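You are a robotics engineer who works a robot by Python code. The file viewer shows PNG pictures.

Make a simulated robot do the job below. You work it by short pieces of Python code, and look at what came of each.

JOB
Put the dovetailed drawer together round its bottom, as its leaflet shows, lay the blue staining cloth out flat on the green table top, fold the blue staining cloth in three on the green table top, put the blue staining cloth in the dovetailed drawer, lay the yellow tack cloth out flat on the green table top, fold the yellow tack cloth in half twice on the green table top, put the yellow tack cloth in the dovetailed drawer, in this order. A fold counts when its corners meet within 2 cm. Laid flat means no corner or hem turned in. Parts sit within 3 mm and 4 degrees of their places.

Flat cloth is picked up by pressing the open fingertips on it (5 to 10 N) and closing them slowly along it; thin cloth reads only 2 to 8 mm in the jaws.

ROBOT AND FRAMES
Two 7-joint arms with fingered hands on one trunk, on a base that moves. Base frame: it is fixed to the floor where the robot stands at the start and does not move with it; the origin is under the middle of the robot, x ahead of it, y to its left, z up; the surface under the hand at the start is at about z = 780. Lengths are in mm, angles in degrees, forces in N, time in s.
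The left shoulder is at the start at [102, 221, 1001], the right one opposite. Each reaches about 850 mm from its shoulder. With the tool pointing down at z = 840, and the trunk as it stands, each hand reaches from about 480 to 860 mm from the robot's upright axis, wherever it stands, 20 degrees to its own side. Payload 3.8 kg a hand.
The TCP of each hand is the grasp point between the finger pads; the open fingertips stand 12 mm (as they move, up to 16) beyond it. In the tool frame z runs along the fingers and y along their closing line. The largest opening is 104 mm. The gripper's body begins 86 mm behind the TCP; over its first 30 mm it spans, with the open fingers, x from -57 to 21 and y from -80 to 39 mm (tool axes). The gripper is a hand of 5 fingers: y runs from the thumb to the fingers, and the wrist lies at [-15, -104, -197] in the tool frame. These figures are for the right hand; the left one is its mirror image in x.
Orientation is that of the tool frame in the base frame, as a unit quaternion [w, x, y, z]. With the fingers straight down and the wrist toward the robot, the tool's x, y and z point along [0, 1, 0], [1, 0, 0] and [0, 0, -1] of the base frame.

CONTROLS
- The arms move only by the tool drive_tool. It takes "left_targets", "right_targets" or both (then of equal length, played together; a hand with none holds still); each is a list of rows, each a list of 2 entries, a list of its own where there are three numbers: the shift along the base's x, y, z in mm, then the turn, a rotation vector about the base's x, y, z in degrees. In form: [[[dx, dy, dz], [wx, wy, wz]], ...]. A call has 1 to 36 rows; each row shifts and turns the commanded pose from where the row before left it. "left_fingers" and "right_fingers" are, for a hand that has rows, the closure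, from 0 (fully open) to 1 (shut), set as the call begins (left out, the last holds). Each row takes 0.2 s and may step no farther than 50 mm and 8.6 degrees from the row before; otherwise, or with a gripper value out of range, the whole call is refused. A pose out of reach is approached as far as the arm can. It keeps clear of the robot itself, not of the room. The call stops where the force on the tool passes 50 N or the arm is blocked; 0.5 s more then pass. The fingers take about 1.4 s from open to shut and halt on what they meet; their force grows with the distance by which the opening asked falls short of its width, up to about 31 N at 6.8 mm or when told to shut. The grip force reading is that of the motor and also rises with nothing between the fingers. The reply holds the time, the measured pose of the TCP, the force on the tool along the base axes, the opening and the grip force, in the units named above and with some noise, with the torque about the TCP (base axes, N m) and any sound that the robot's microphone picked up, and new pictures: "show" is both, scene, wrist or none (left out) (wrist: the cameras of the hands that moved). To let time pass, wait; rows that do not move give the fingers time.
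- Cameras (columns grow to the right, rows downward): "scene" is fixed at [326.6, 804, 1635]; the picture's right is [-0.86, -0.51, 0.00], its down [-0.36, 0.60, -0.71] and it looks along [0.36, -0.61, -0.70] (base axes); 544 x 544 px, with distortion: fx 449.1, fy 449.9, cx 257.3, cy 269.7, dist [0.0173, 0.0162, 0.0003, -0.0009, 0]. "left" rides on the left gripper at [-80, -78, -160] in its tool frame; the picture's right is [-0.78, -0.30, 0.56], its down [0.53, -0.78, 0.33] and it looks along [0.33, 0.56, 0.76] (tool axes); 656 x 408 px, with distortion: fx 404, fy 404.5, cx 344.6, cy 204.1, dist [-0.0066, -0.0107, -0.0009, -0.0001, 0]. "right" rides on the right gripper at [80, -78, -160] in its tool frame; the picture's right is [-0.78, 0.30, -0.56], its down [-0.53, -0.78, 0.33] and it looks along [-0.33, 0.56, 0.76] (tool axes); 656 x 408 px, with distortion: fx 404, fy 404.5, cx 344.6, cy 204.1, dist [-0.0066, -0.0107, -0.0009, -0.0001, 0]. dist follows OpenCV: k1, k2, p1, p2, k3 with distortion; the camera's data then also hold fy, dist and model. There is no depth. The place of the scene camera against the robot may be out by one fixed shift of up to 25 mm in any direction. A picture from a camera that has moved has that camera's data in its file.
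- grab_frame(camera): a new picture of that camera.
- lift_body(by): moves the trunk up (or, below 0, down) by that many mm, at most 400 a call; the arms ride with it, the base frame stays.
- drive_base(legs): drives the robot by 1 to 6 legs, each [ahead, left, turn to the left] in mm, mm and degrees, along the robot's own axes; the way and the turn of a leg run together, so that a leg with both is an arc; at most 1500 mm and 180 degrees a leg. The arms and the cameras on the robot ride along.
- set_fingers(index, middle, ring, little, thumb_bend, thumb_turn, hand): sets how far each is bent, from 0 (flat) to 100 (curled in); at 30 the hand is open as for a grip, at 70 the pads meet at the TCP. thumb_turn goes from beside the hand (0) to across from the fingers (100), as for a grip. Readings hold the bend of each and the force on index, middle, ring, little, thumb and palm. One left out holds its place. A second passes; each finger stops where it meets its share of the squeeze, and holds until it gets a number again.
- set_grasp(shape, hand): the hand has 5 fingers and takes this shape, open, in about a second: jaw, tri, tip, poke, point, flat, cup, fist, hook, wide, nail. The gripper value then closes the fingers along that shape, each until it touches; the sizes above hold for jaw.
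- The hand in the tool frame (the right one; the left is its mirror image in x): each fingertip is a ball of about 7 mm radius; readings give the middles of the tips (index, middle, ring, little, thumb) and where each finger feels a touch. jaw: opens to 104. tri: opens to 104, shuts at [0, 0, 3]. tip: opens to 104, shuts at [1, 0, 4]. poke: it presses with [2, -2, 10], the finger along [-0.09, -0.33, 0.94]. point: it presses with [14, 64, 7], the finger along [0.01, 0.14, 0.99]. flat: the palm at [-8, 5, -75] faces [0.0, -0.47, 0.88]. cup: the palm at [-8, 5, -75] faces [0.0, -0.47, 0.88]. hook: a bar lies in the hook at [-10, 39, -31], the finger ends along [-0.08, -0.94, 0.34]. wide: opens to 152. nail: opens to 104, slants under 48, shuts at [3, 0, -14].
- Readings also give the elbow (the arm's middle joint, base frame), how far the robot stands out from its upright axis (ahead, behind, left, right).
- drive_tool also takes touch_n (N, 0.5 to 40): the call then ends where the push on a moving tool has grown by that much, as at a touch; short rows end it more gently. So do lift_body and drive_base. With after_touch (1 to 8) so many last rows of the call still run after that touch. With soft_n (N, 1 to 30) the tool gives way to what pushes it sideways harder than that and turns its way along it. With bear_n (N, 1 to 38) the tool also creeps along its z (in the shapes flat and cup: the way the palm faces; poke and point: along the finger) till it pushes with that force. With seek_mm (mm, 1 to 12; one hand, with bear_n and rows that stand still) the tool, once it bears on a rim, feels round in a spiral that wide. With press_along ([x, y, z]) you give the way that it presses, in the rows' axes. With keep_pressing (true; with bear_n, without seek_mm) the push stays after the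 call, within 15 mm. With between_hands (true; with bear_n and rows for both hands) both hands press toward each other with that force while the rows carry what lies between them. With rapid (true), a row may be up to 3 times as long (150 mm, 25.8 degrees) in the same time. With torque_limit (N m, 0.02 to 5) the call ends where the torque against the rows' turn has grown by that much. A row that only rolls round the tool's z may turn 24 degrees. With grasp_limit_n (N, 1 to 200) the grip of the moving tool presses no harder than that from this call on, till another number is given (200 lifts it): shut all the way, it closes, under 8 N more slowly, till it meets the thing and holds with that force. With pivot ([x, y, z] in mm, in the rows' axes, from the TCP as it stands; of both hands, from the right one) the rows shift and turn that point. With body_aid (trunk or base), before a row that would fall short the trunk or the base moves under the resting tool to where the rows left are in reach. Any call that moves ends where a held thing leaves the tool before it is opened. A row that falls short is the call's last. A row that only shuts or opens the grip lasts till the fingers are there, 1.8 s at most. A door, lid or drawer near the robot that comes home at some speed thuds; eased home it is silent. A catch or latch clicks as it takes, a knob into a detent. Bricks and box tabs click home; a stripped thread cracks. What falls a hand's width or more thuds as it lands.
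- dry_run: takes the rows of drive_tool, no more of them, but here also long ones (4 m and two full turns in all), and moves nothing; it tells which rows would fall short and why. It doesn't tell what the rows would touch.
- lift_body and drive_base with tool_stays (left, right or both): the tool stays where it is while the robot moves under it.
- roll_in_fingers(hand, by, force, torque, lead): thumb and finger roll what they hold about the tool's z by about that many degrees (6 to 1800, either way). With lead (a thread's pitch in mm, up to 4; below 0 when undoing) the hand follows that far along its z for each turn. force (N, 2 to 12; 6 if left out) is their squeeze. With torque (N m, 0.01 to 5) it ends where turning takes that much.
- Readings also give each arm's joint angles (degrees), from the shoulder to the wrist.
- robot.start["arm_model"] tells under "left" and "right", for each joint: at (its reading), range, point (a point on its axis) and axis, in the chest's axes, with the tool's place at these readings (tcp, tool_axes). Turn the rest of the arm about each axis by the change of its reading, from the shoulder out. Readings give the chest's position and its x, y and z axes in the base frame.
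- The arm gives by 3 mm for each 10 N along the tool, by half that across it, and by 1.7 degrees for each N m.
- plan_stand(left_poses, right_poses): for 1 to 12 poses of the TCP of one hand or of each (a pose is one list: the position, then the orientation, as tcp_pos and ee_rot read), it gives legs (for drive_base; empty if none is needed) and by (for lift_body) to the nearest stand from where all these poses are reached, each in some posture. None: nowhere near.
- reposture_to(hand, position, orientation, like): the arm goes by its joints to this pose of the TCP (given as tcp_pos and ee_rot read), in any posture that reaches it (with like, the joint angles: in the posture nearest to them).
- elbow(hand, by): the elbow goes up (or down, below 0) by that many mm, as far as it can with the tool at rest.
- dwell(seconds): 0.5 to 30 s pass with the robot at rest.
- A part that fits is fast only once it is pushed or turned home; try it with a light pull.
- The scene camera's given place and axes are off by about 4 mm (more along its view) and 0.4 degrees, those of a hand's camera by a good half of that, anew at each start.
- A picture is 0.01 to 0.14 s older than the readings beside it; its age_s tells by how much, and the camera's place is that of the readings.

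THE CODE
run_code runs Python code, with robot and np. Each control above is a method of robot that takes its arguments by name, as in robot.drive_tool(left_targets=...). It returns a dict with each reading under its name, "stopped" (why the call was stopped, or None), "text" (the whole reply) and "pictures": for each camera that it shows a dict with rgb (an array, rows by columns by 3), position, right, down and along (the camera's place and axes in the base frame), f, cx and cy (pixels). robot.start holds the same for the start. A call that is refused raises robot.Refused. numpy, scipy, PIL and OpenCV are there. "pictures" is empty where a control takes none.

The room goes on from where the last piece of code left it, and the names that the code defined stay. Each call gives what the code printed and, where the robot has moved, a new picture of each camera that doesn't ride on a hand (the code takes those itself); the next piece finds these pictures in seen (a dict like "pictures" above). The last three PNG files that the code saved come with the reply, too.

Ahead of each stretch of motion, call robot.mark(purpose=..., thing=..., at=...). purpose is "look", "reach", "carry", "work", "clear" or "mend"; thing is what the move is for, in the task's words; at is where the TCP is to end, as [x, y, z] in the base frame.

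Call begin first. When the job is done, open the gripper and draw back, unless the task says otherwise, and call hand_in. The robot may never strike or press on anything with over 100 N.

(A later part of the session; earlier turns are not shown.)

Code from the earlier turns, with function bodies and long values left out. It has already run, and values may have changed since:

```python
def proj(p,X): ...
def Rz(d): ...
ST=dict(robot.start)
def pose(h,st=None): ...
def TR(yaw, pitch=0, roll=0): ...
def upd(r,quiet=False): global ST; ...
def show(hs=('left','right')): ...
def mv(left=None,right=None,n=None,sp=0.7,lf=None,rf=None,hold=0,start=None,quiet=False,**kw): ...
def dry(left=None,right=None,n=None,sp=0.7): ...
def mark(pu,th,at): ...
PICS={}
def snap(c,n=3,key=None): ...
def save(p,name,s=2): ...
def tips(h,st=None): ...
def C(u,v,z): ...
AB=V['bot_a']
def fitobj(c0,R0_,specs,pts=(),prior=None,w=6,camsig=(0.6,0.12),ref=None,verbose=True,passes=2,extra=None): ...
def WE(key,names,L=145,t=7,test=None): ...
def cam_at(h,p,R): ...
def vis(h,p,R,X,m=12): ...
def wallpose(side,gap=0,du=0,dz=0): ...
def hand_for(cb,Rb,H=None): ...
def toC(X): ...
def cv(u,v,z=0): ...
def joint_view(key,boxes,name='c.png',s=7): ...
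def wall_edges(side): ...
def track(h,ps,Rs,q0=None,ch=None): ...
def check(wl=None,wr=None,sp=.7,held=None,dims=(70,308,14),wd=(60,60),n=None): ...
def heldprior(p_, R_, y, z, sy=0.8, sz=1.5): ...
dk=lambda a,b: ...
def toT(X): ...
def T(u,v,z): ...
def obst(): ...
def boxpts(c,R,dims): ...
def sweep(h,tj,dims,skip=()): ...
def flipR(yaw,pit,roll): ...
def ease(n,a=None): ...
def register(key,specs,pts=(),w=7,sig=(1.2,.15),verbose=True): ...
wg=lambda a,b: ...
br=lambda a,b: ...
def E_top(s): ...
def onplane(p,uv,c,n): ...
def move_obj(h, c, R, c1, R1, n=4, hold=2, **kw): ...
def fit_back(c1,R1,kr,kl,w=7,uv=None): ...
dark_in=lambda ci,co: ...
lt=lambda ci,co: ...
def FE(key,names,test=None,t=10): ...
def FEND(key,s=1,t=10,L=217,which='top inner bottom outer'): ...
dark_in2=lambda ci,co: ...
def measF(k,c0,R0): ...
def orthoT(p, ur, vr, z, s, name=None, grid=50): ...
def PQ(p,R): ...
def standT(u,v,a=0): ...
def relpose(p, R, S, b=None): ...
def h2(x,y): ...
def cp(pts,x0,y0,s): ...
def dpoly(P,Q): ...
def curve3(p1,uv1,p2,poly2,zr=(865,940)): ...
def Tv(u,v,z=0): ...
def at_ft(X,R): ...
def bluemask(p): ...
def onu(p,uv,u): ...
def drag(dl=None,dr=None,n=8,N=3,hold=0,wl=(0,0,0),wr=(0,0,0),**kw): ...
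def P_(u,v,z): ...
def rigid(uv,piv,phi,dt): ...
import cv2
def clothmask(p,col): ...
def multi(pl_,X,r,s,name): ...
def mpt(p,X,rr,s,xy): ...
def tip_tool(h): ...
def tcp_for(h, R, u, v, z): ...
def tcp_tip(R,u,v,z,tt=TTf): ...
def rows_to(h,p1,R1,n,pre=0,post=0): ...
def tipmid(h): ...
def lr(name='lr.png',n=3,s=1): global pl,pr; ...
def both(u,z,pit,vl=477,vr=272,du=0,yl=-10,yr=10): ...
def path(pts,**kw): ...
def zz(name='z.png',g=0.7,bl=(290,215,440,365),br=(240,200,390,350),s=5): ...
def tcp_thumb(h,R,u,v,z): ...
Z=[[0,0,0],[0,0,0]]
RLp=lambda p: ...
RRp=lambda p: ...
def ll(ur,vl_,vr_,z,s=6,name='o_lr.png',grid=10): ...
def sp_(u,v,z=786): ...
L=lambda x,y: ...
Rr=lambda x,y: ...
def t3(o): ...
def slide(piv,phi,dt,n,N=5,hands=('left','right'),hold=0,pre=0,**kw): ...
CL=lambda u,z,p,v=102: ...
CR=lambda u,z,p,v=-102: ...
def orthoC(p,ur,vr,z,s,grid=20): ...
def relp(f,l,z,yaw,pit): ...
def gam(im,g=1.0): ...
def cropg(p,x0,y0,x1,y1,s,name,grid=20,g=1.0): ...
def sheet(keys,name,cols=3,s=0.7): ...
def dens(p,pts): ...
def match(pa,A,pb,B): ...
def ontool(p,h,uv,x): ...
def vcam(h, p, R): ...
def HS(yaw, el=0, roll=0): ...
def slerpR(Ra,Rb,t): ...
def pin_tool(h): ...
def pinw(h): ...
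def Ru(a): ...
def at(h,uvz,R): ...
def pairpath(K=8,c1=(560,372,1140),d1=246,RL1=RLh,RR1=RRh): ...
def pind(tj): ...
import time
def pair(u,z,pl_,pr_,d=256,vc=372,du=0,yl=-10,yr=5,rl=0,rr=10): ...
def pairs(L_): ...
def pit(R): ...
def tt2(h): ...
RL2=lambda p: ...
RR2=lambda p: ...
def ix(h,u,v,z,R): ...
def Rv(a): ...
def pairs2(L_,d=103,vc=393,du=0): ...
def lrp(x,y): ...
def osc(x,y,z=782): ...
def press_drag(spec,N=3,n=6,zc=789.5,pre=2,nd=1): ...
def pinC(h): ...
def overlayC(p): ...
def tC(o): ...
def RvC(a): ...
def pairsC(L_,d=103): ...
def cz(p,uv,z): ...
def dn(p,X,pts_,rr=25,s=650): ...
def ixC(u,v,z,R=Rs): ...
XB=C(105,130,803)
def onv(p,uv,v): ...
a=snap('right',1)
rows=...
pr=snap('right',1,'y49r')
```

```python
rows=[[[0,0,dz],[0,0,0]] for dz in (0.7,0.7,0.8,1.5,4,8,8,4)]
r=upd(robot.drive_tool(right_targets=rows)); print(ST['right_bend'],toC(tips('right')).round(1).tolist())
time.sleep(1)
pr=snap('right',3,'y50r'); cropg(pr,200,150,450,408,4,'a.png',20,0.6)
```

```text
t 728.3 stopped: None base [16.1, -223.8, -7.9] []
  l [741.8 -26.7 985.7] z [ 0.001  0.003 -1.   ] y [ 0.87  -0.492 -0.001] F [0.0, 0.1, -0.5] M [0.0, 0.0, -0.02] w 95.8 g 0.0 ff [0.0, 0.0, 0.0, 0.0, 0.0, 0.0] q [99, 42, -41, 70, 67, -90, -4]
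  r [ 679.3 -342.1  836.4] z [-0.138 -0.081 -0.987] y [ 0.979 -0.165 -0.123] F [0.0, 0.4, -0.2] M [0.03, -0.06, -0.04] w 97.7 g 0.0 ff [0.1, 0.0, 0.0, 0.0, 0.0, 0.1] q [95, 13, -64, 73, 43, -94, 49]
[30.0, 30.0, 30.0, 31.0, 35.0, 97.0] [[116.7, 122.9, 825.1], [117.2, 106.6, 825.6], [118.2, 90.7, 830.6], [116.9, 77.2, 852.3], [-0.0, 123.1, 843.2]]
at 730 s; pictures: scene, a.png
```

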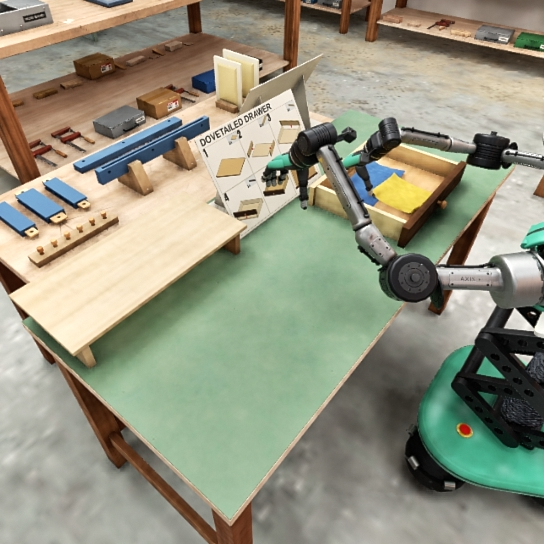

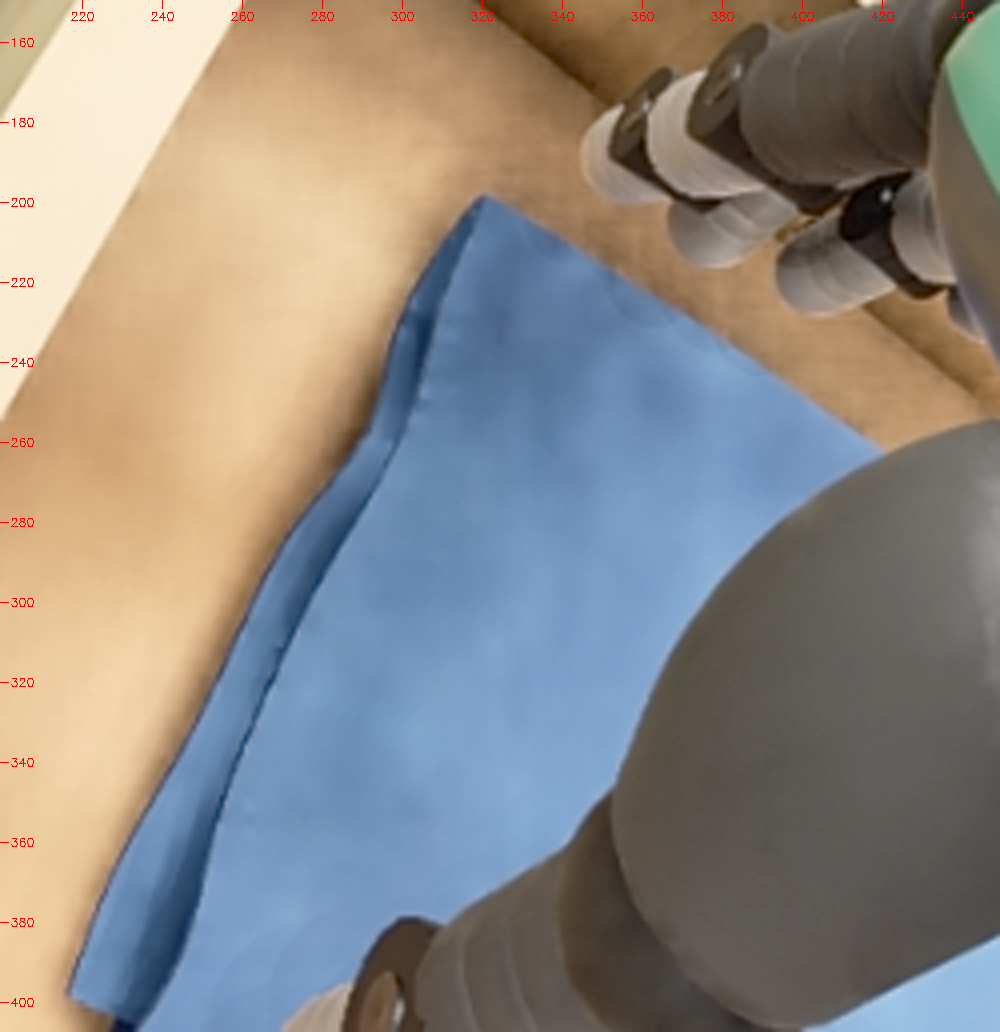

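```python
for v in (127,129,131,133): print(v,onv(pr,(320.5,198),v))
print('inner corner',cz(pr,(216.5,398),795),cz(pr,(216.5,398),798))
pts2={'Bfl':(113,128,800),'Bnl':(-10,128,798),'Yfl':(-120,80,800),'Ybl':(17,70,817),'Yfr':(-130,-68,798)}
for (u,v,z,yw,p_) in [(0,60,940,0,-7),(20,40,950,0,-7),(-20,40,950,5,0),(-40,0,960,5,0),(-80,-40,960,5,0)]:
    qr=vcam('right',C(u,v,z),TR(AB+yw,p_))
    print((u,v,z,yw,p_),np.ravel(toC(qr['position'])).round(),{k:proj(qr,C(*x))[0].round().astype(int).tolist() for k,x in pts2.items()})
```

```text
127 [112.5 127.  796.7]
129 [110.1 129.  801.1]
131 [107.8 131.  805.5]
133 [105.4 133.  810. ]
inner corner [ -6.3 132.  795. ] [ -6.1 133.3 798. ]
(0, 60, 940, 0, -7) [ -56.  141. 1108.] {'Bfl': [240, 135], 'Bnl': [155, 266], 'Yfl': [126, 461], 'Ybl': [252, 269], 'Yfr': [312, 541]}
(20, 40, 950, 0, -7) [ -36.  121. 1118.] {'Bfl': [203, 143], 'Bnl': [109, 279], 'Yfl': [74, 481], 'Ybl': [211, 282], 'Yfr': [272, 560]}
(-20, 40, 950, 5, 0) [-103.  114. 1110.] {'Bfl': [228, 134], 'Bnl': [136, 244], 'Yfl': [87, 435], 'Ybl': [231, 253], 'Yfr': [277, 545]}
(-40, 0, 960, 5, 0) [-123.   74. 1120.] {'Bfl': [199, 97], 'Bnl': [103, 195], 'Yfl': [49, 370], 'Ybl': [198, 207], 'Yfr': [238, 486]}
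(-80, -40, 960, 5, 0) [-163.   34. 1120.] {'Bfl': [188, 44], 'Bnl': [93, 126], 'Yfl': [38, 279], 'Ybl': [184, 141], 'Yfr': [221, 403]}
at 730 s; pictures: none, as the robot has not moved
```

```python
print(pose('right'), toC(pose('right')[0]))
```

```text
(array([ 679.3, -342.1,  836.4]), array([[ 0.15274536,  0.97857844, -0.13803291],
       [ 0.98300318, -0.16483736, -0.08082942],
       [-0.10185091, -0.12334047, -0.98712386]])) [[ 59.21176195 119.99338195 836.4       ]]
at 730 s; pictures: none, as the robot has not moved
```

```python
p0,R0=pose('right')
tgt=[(C(48,112,880),R0),(C(-30,20,955),TR(AB+5,0))]
dry(right=tgt)
mark('clear','blue staining cloth',np.ravel(tgt[-1][0]))
r=mv(right=tgt)
a=snap('right',3,'z1r'); s=snap('scene',3,'z1s'); l=snap('left',3,'z1l')
from PIL import Image
Image.fromarray(cv2.resize(gam(a['rgb']),None,fx=2,fy=2,interpolation=cv2.INTER_CUBIC)).save('z1r.png')
Image.fromarray(cv2.resize(gam(l['rgb']),None,fx=2,fy=2,interpolation=cv2.INTER_CUBIC)).save('z1l.png')
```

```text
7 rows; every row is in reach
right fingertips at the last pose, as now bent (base frame): [[635.0, -427.0, 953.0], [636.0, -444.0, 952.0], [636.0, -461.0, 955.0], [632.0, -476.0, 975.0], [518.0, -426.0, 955.0]]
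t 734.2 stopped: None base [16.1, -223.8, -7.9] []
  r [ 575.  -427.3  952.9] z [ 0.003 -0.    -1.   ] y [ 0.998 -0.059  0.003] F [0.1, -0.1, -0.4] M [-0.01, 0.0, -0.02] w 97.7 g 0.0 ff [0.1, 0.0, 0.1, 0.0, 0.1, 0.1] q [93, 38, -48, 109, 55, -102, 48]
at 737 s; pictures: scene, z1r.png, z1l.png
```

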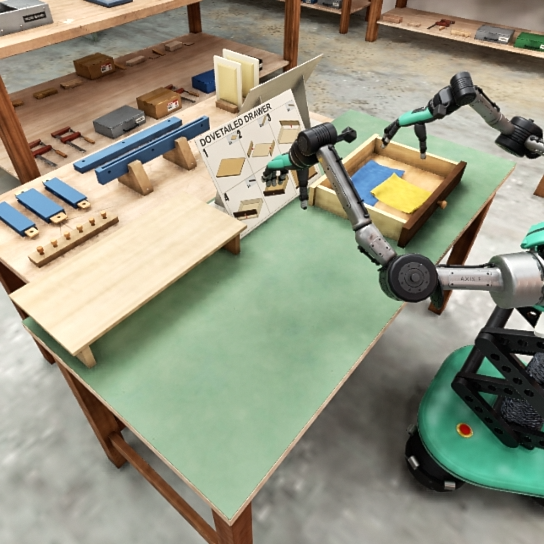

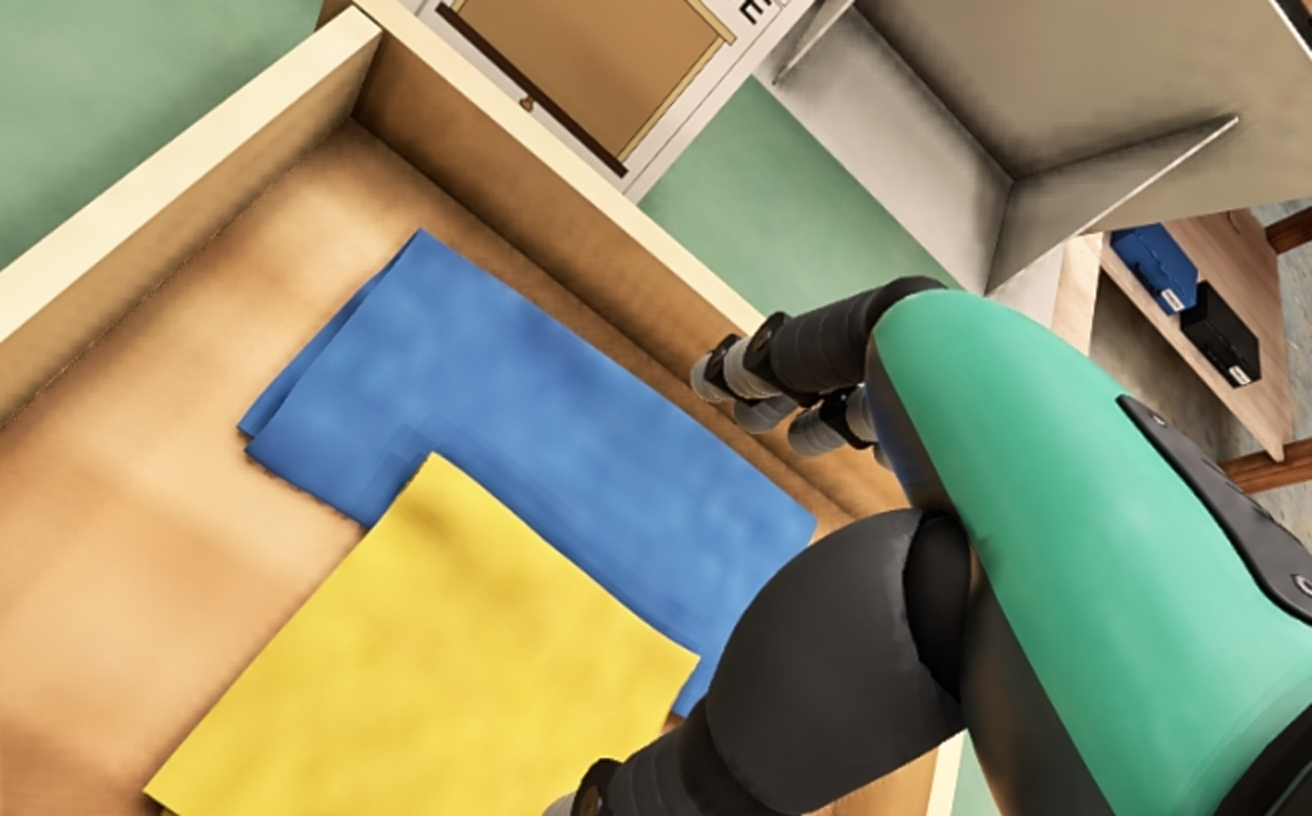

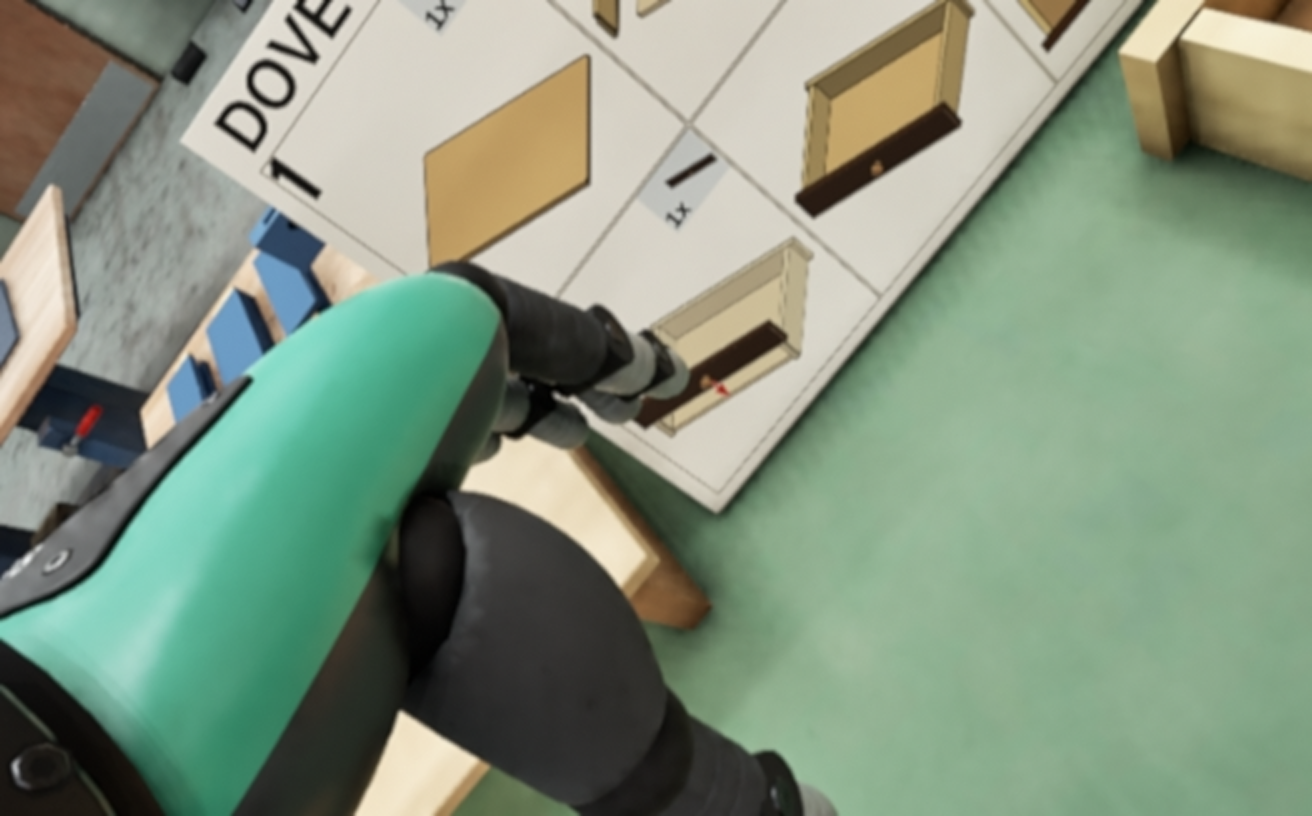

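```python
a=snap('right',8,'z2r')
cropg(a,170,95,250,165,12,'c1.png',10)
cropg(a,100,180,170,250,12,'c2.png',10)
cropg(PICS['y50r'],280,165,360,235,12,'c3.png',10)
```

```text
at 740 s; pictures: c1.png, c2.png, c3.png
```

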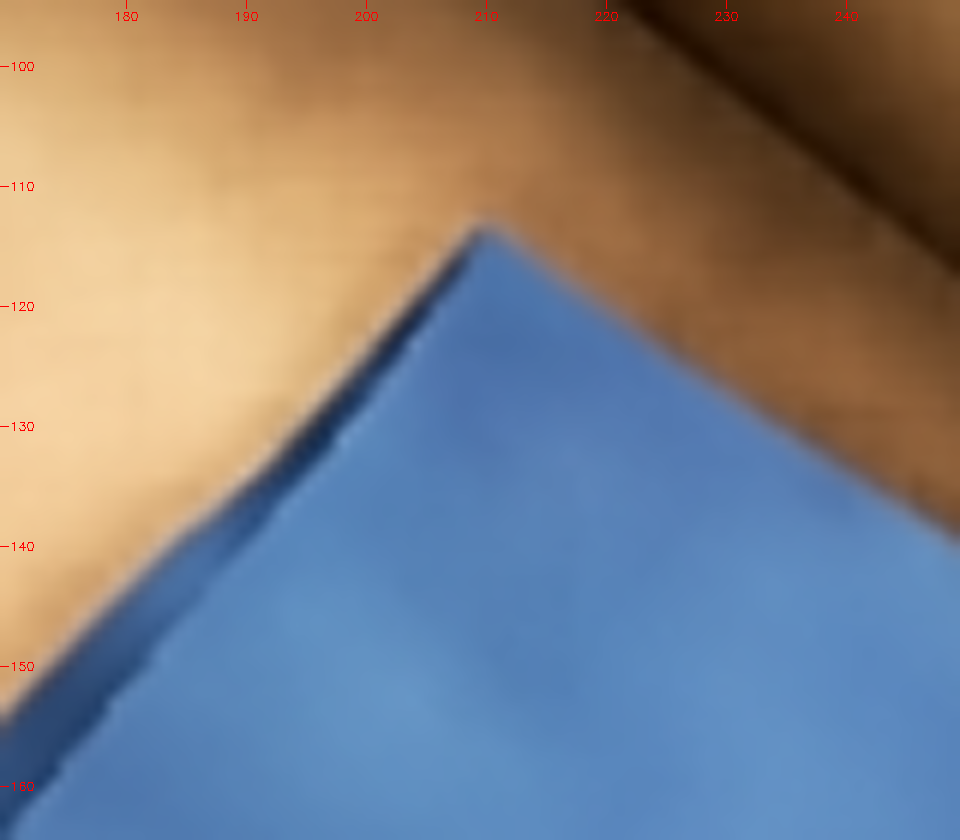

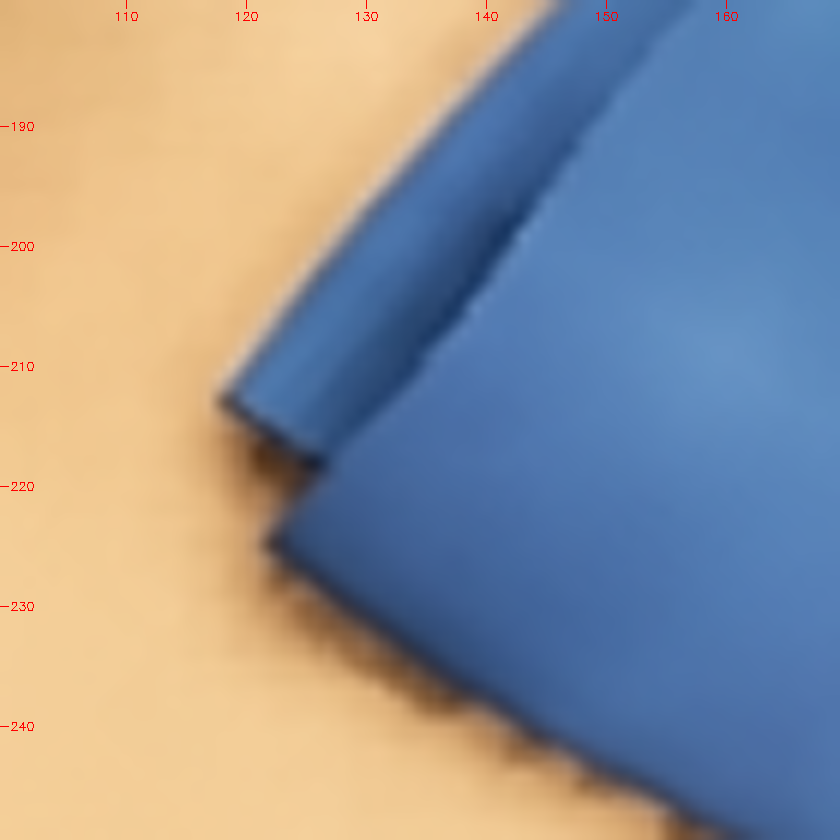

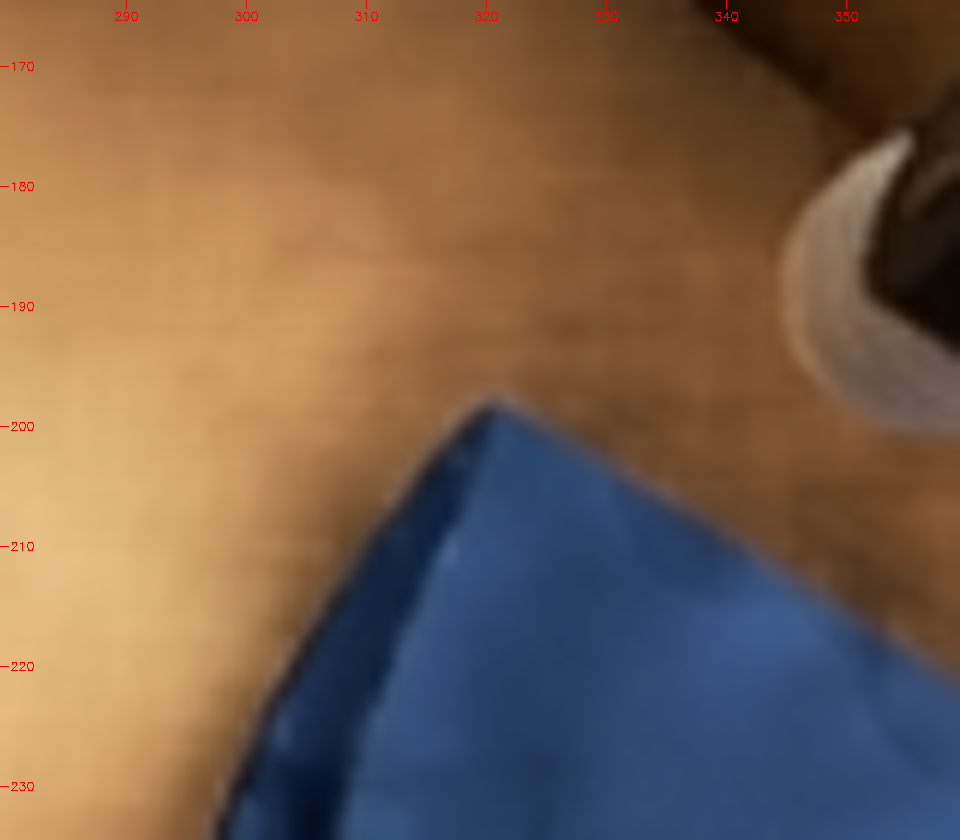

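```python
print('far-left tip',tC([(a,(209.7,113)),(PICS['y50r'],(320.5,198))]))
for z in (793,797,801): print(z,'fl',cz(a,(209.7,113),z),'nl inner',cz(a,(118,212.8),z),'nl crease',cz(a,(121.5,225),z), 'far-right', cz(a,(408.5,260),z))
for z in (797,801,805): print(z,'yellow',cz(a,(217,226),z),cz(a,(349.5,328),z),cz(a,(72,395),z))
s=snap('scene',8,'z2s')
cropg(s,295,120,480,260,6,'c1.png',20)
Image.fromarray(overlayC(a)).save('c2.png')
```

```text
far-left tip (array([109.2, 129.9, 803.2]), [[-0.1, 0.1], [0.2, -0.2]])
793 fl [116.7 131.  793. ] nl inner [ -6.2 131.9 793. ] nl crease [-12.4 124.5 793. ] far-right [ 123.5 -123.2  793. ]
797 fl [113.8 130.5 797. ] nl inner [ -7.6 131.4 797. ] nl crease [-13.7 124.1 797. ] far-right [ 120.6 -120.5  797. ]
801 fl [110.9 130.1 801. ] nl inner [ -8.9 131.  801. ] nl crease [-15.  123.7 801. ] far-right [ 117.6 -117.8  801. ]
797 yellow [ 27.6  68.  797. ] [ 18. -82. 797.] [-117.8   81.5  797. ]
801 yellow [ 25.8  68.3 801. ] [ 16.3 -79.8 801. ] [-117.7   81.7  801. ]
805 yellow [ 24.   68.7 805. ] [ 14.6 -77.5 805. ] [-117.7   81.9  805. ]
at 744 s; pictures: c1.png, c2.png
```

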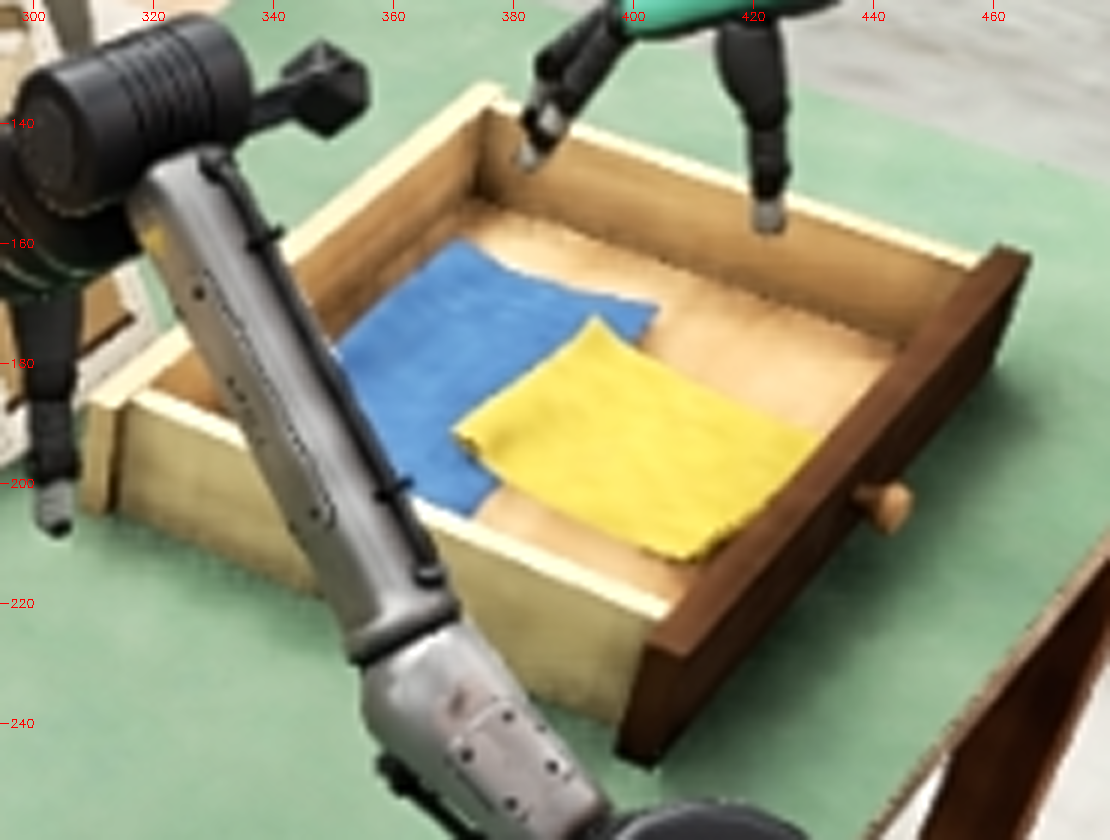

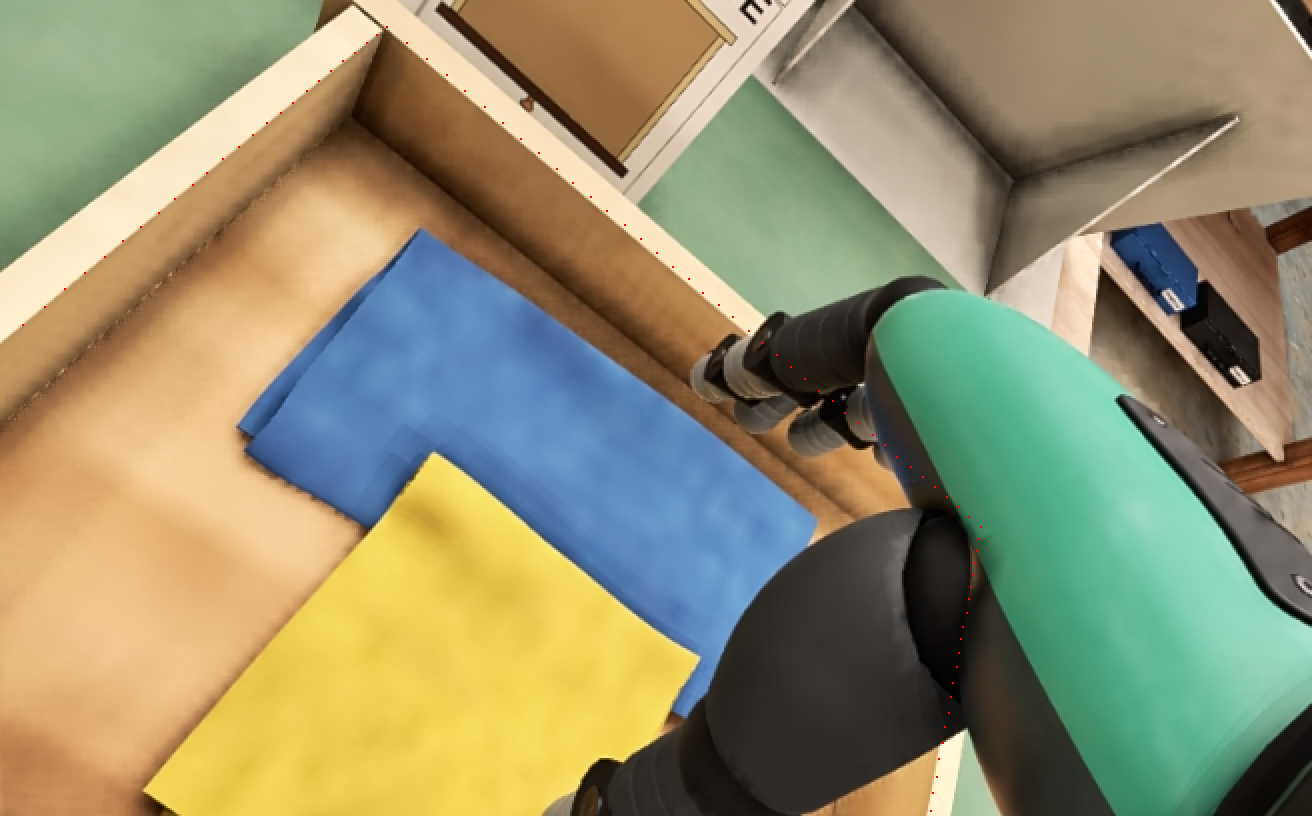

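```python
s0=robot.start['pictures']['scene']['rgb']; s1=PICS['z2s']['rgb']
both=np.hstack([np.asarray(s0).astype(np.uint8),np.clip(s1,0,255).astype(np.uint8)])
Image.fromarray(cv2.resize(both,None,fx=1.5,fy=1.5,interpolation=cv2.INTER_CUBIC)).save('c1.png')
show(['left','right'])
```

```text
t 734.2 stopped: None base [16.1, -223.8, -7.9] []
  l [741.9 -26.6 985.4] z [-0.001  0.002 -1.   ] y [ 0.87  -0.492 -0.002] F [-0.2, 0.0, 0.4] M [0.01, -0.02, -0.06] w 95.8 g 0.1 ff [0.0, 0.0, 0.0, 0.1, 0.0, 0.0] q [99, 42, -41, 70, 67, -90, -4]
  r [ 575.  -427.3  952.9] z [ 0.003 -0.    -1.   ] y [ 0.998 -0.059  0.003] F [0.1, -0.1, -0.4] M [-0.01, 0.0, -0.02] w 97.7 g 0.0 ff [0.1, 0.0, 0.1, 0.0, 0.1, 0.1] q [93, 38, -48, 109, 55, -102, 48]
at 744 s; pictures: c1.png
```

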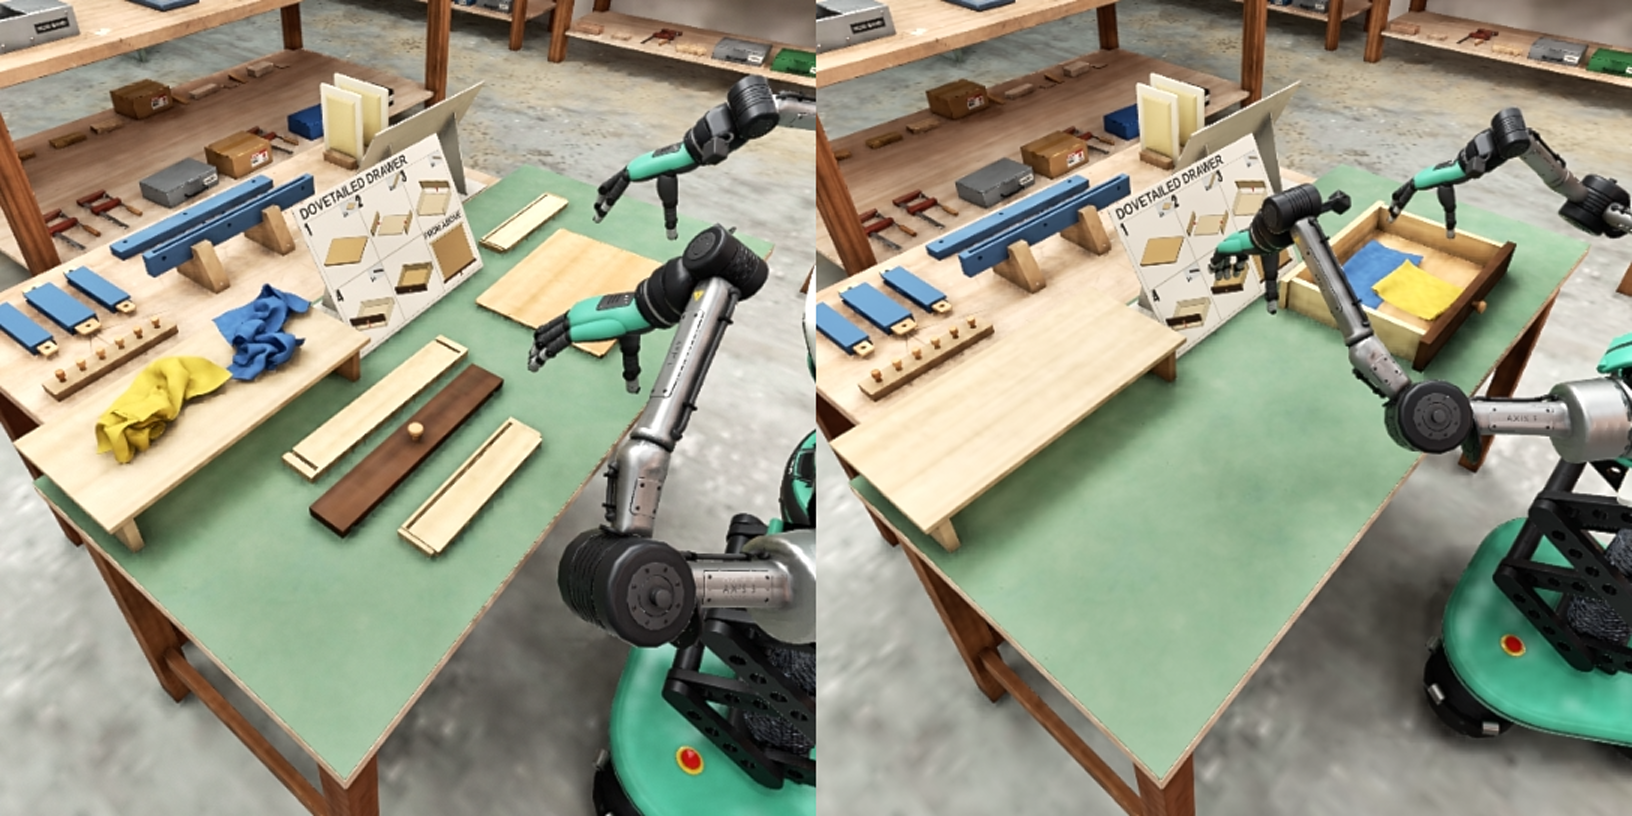

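Request:
hand_in()

```text
Handed in.
```

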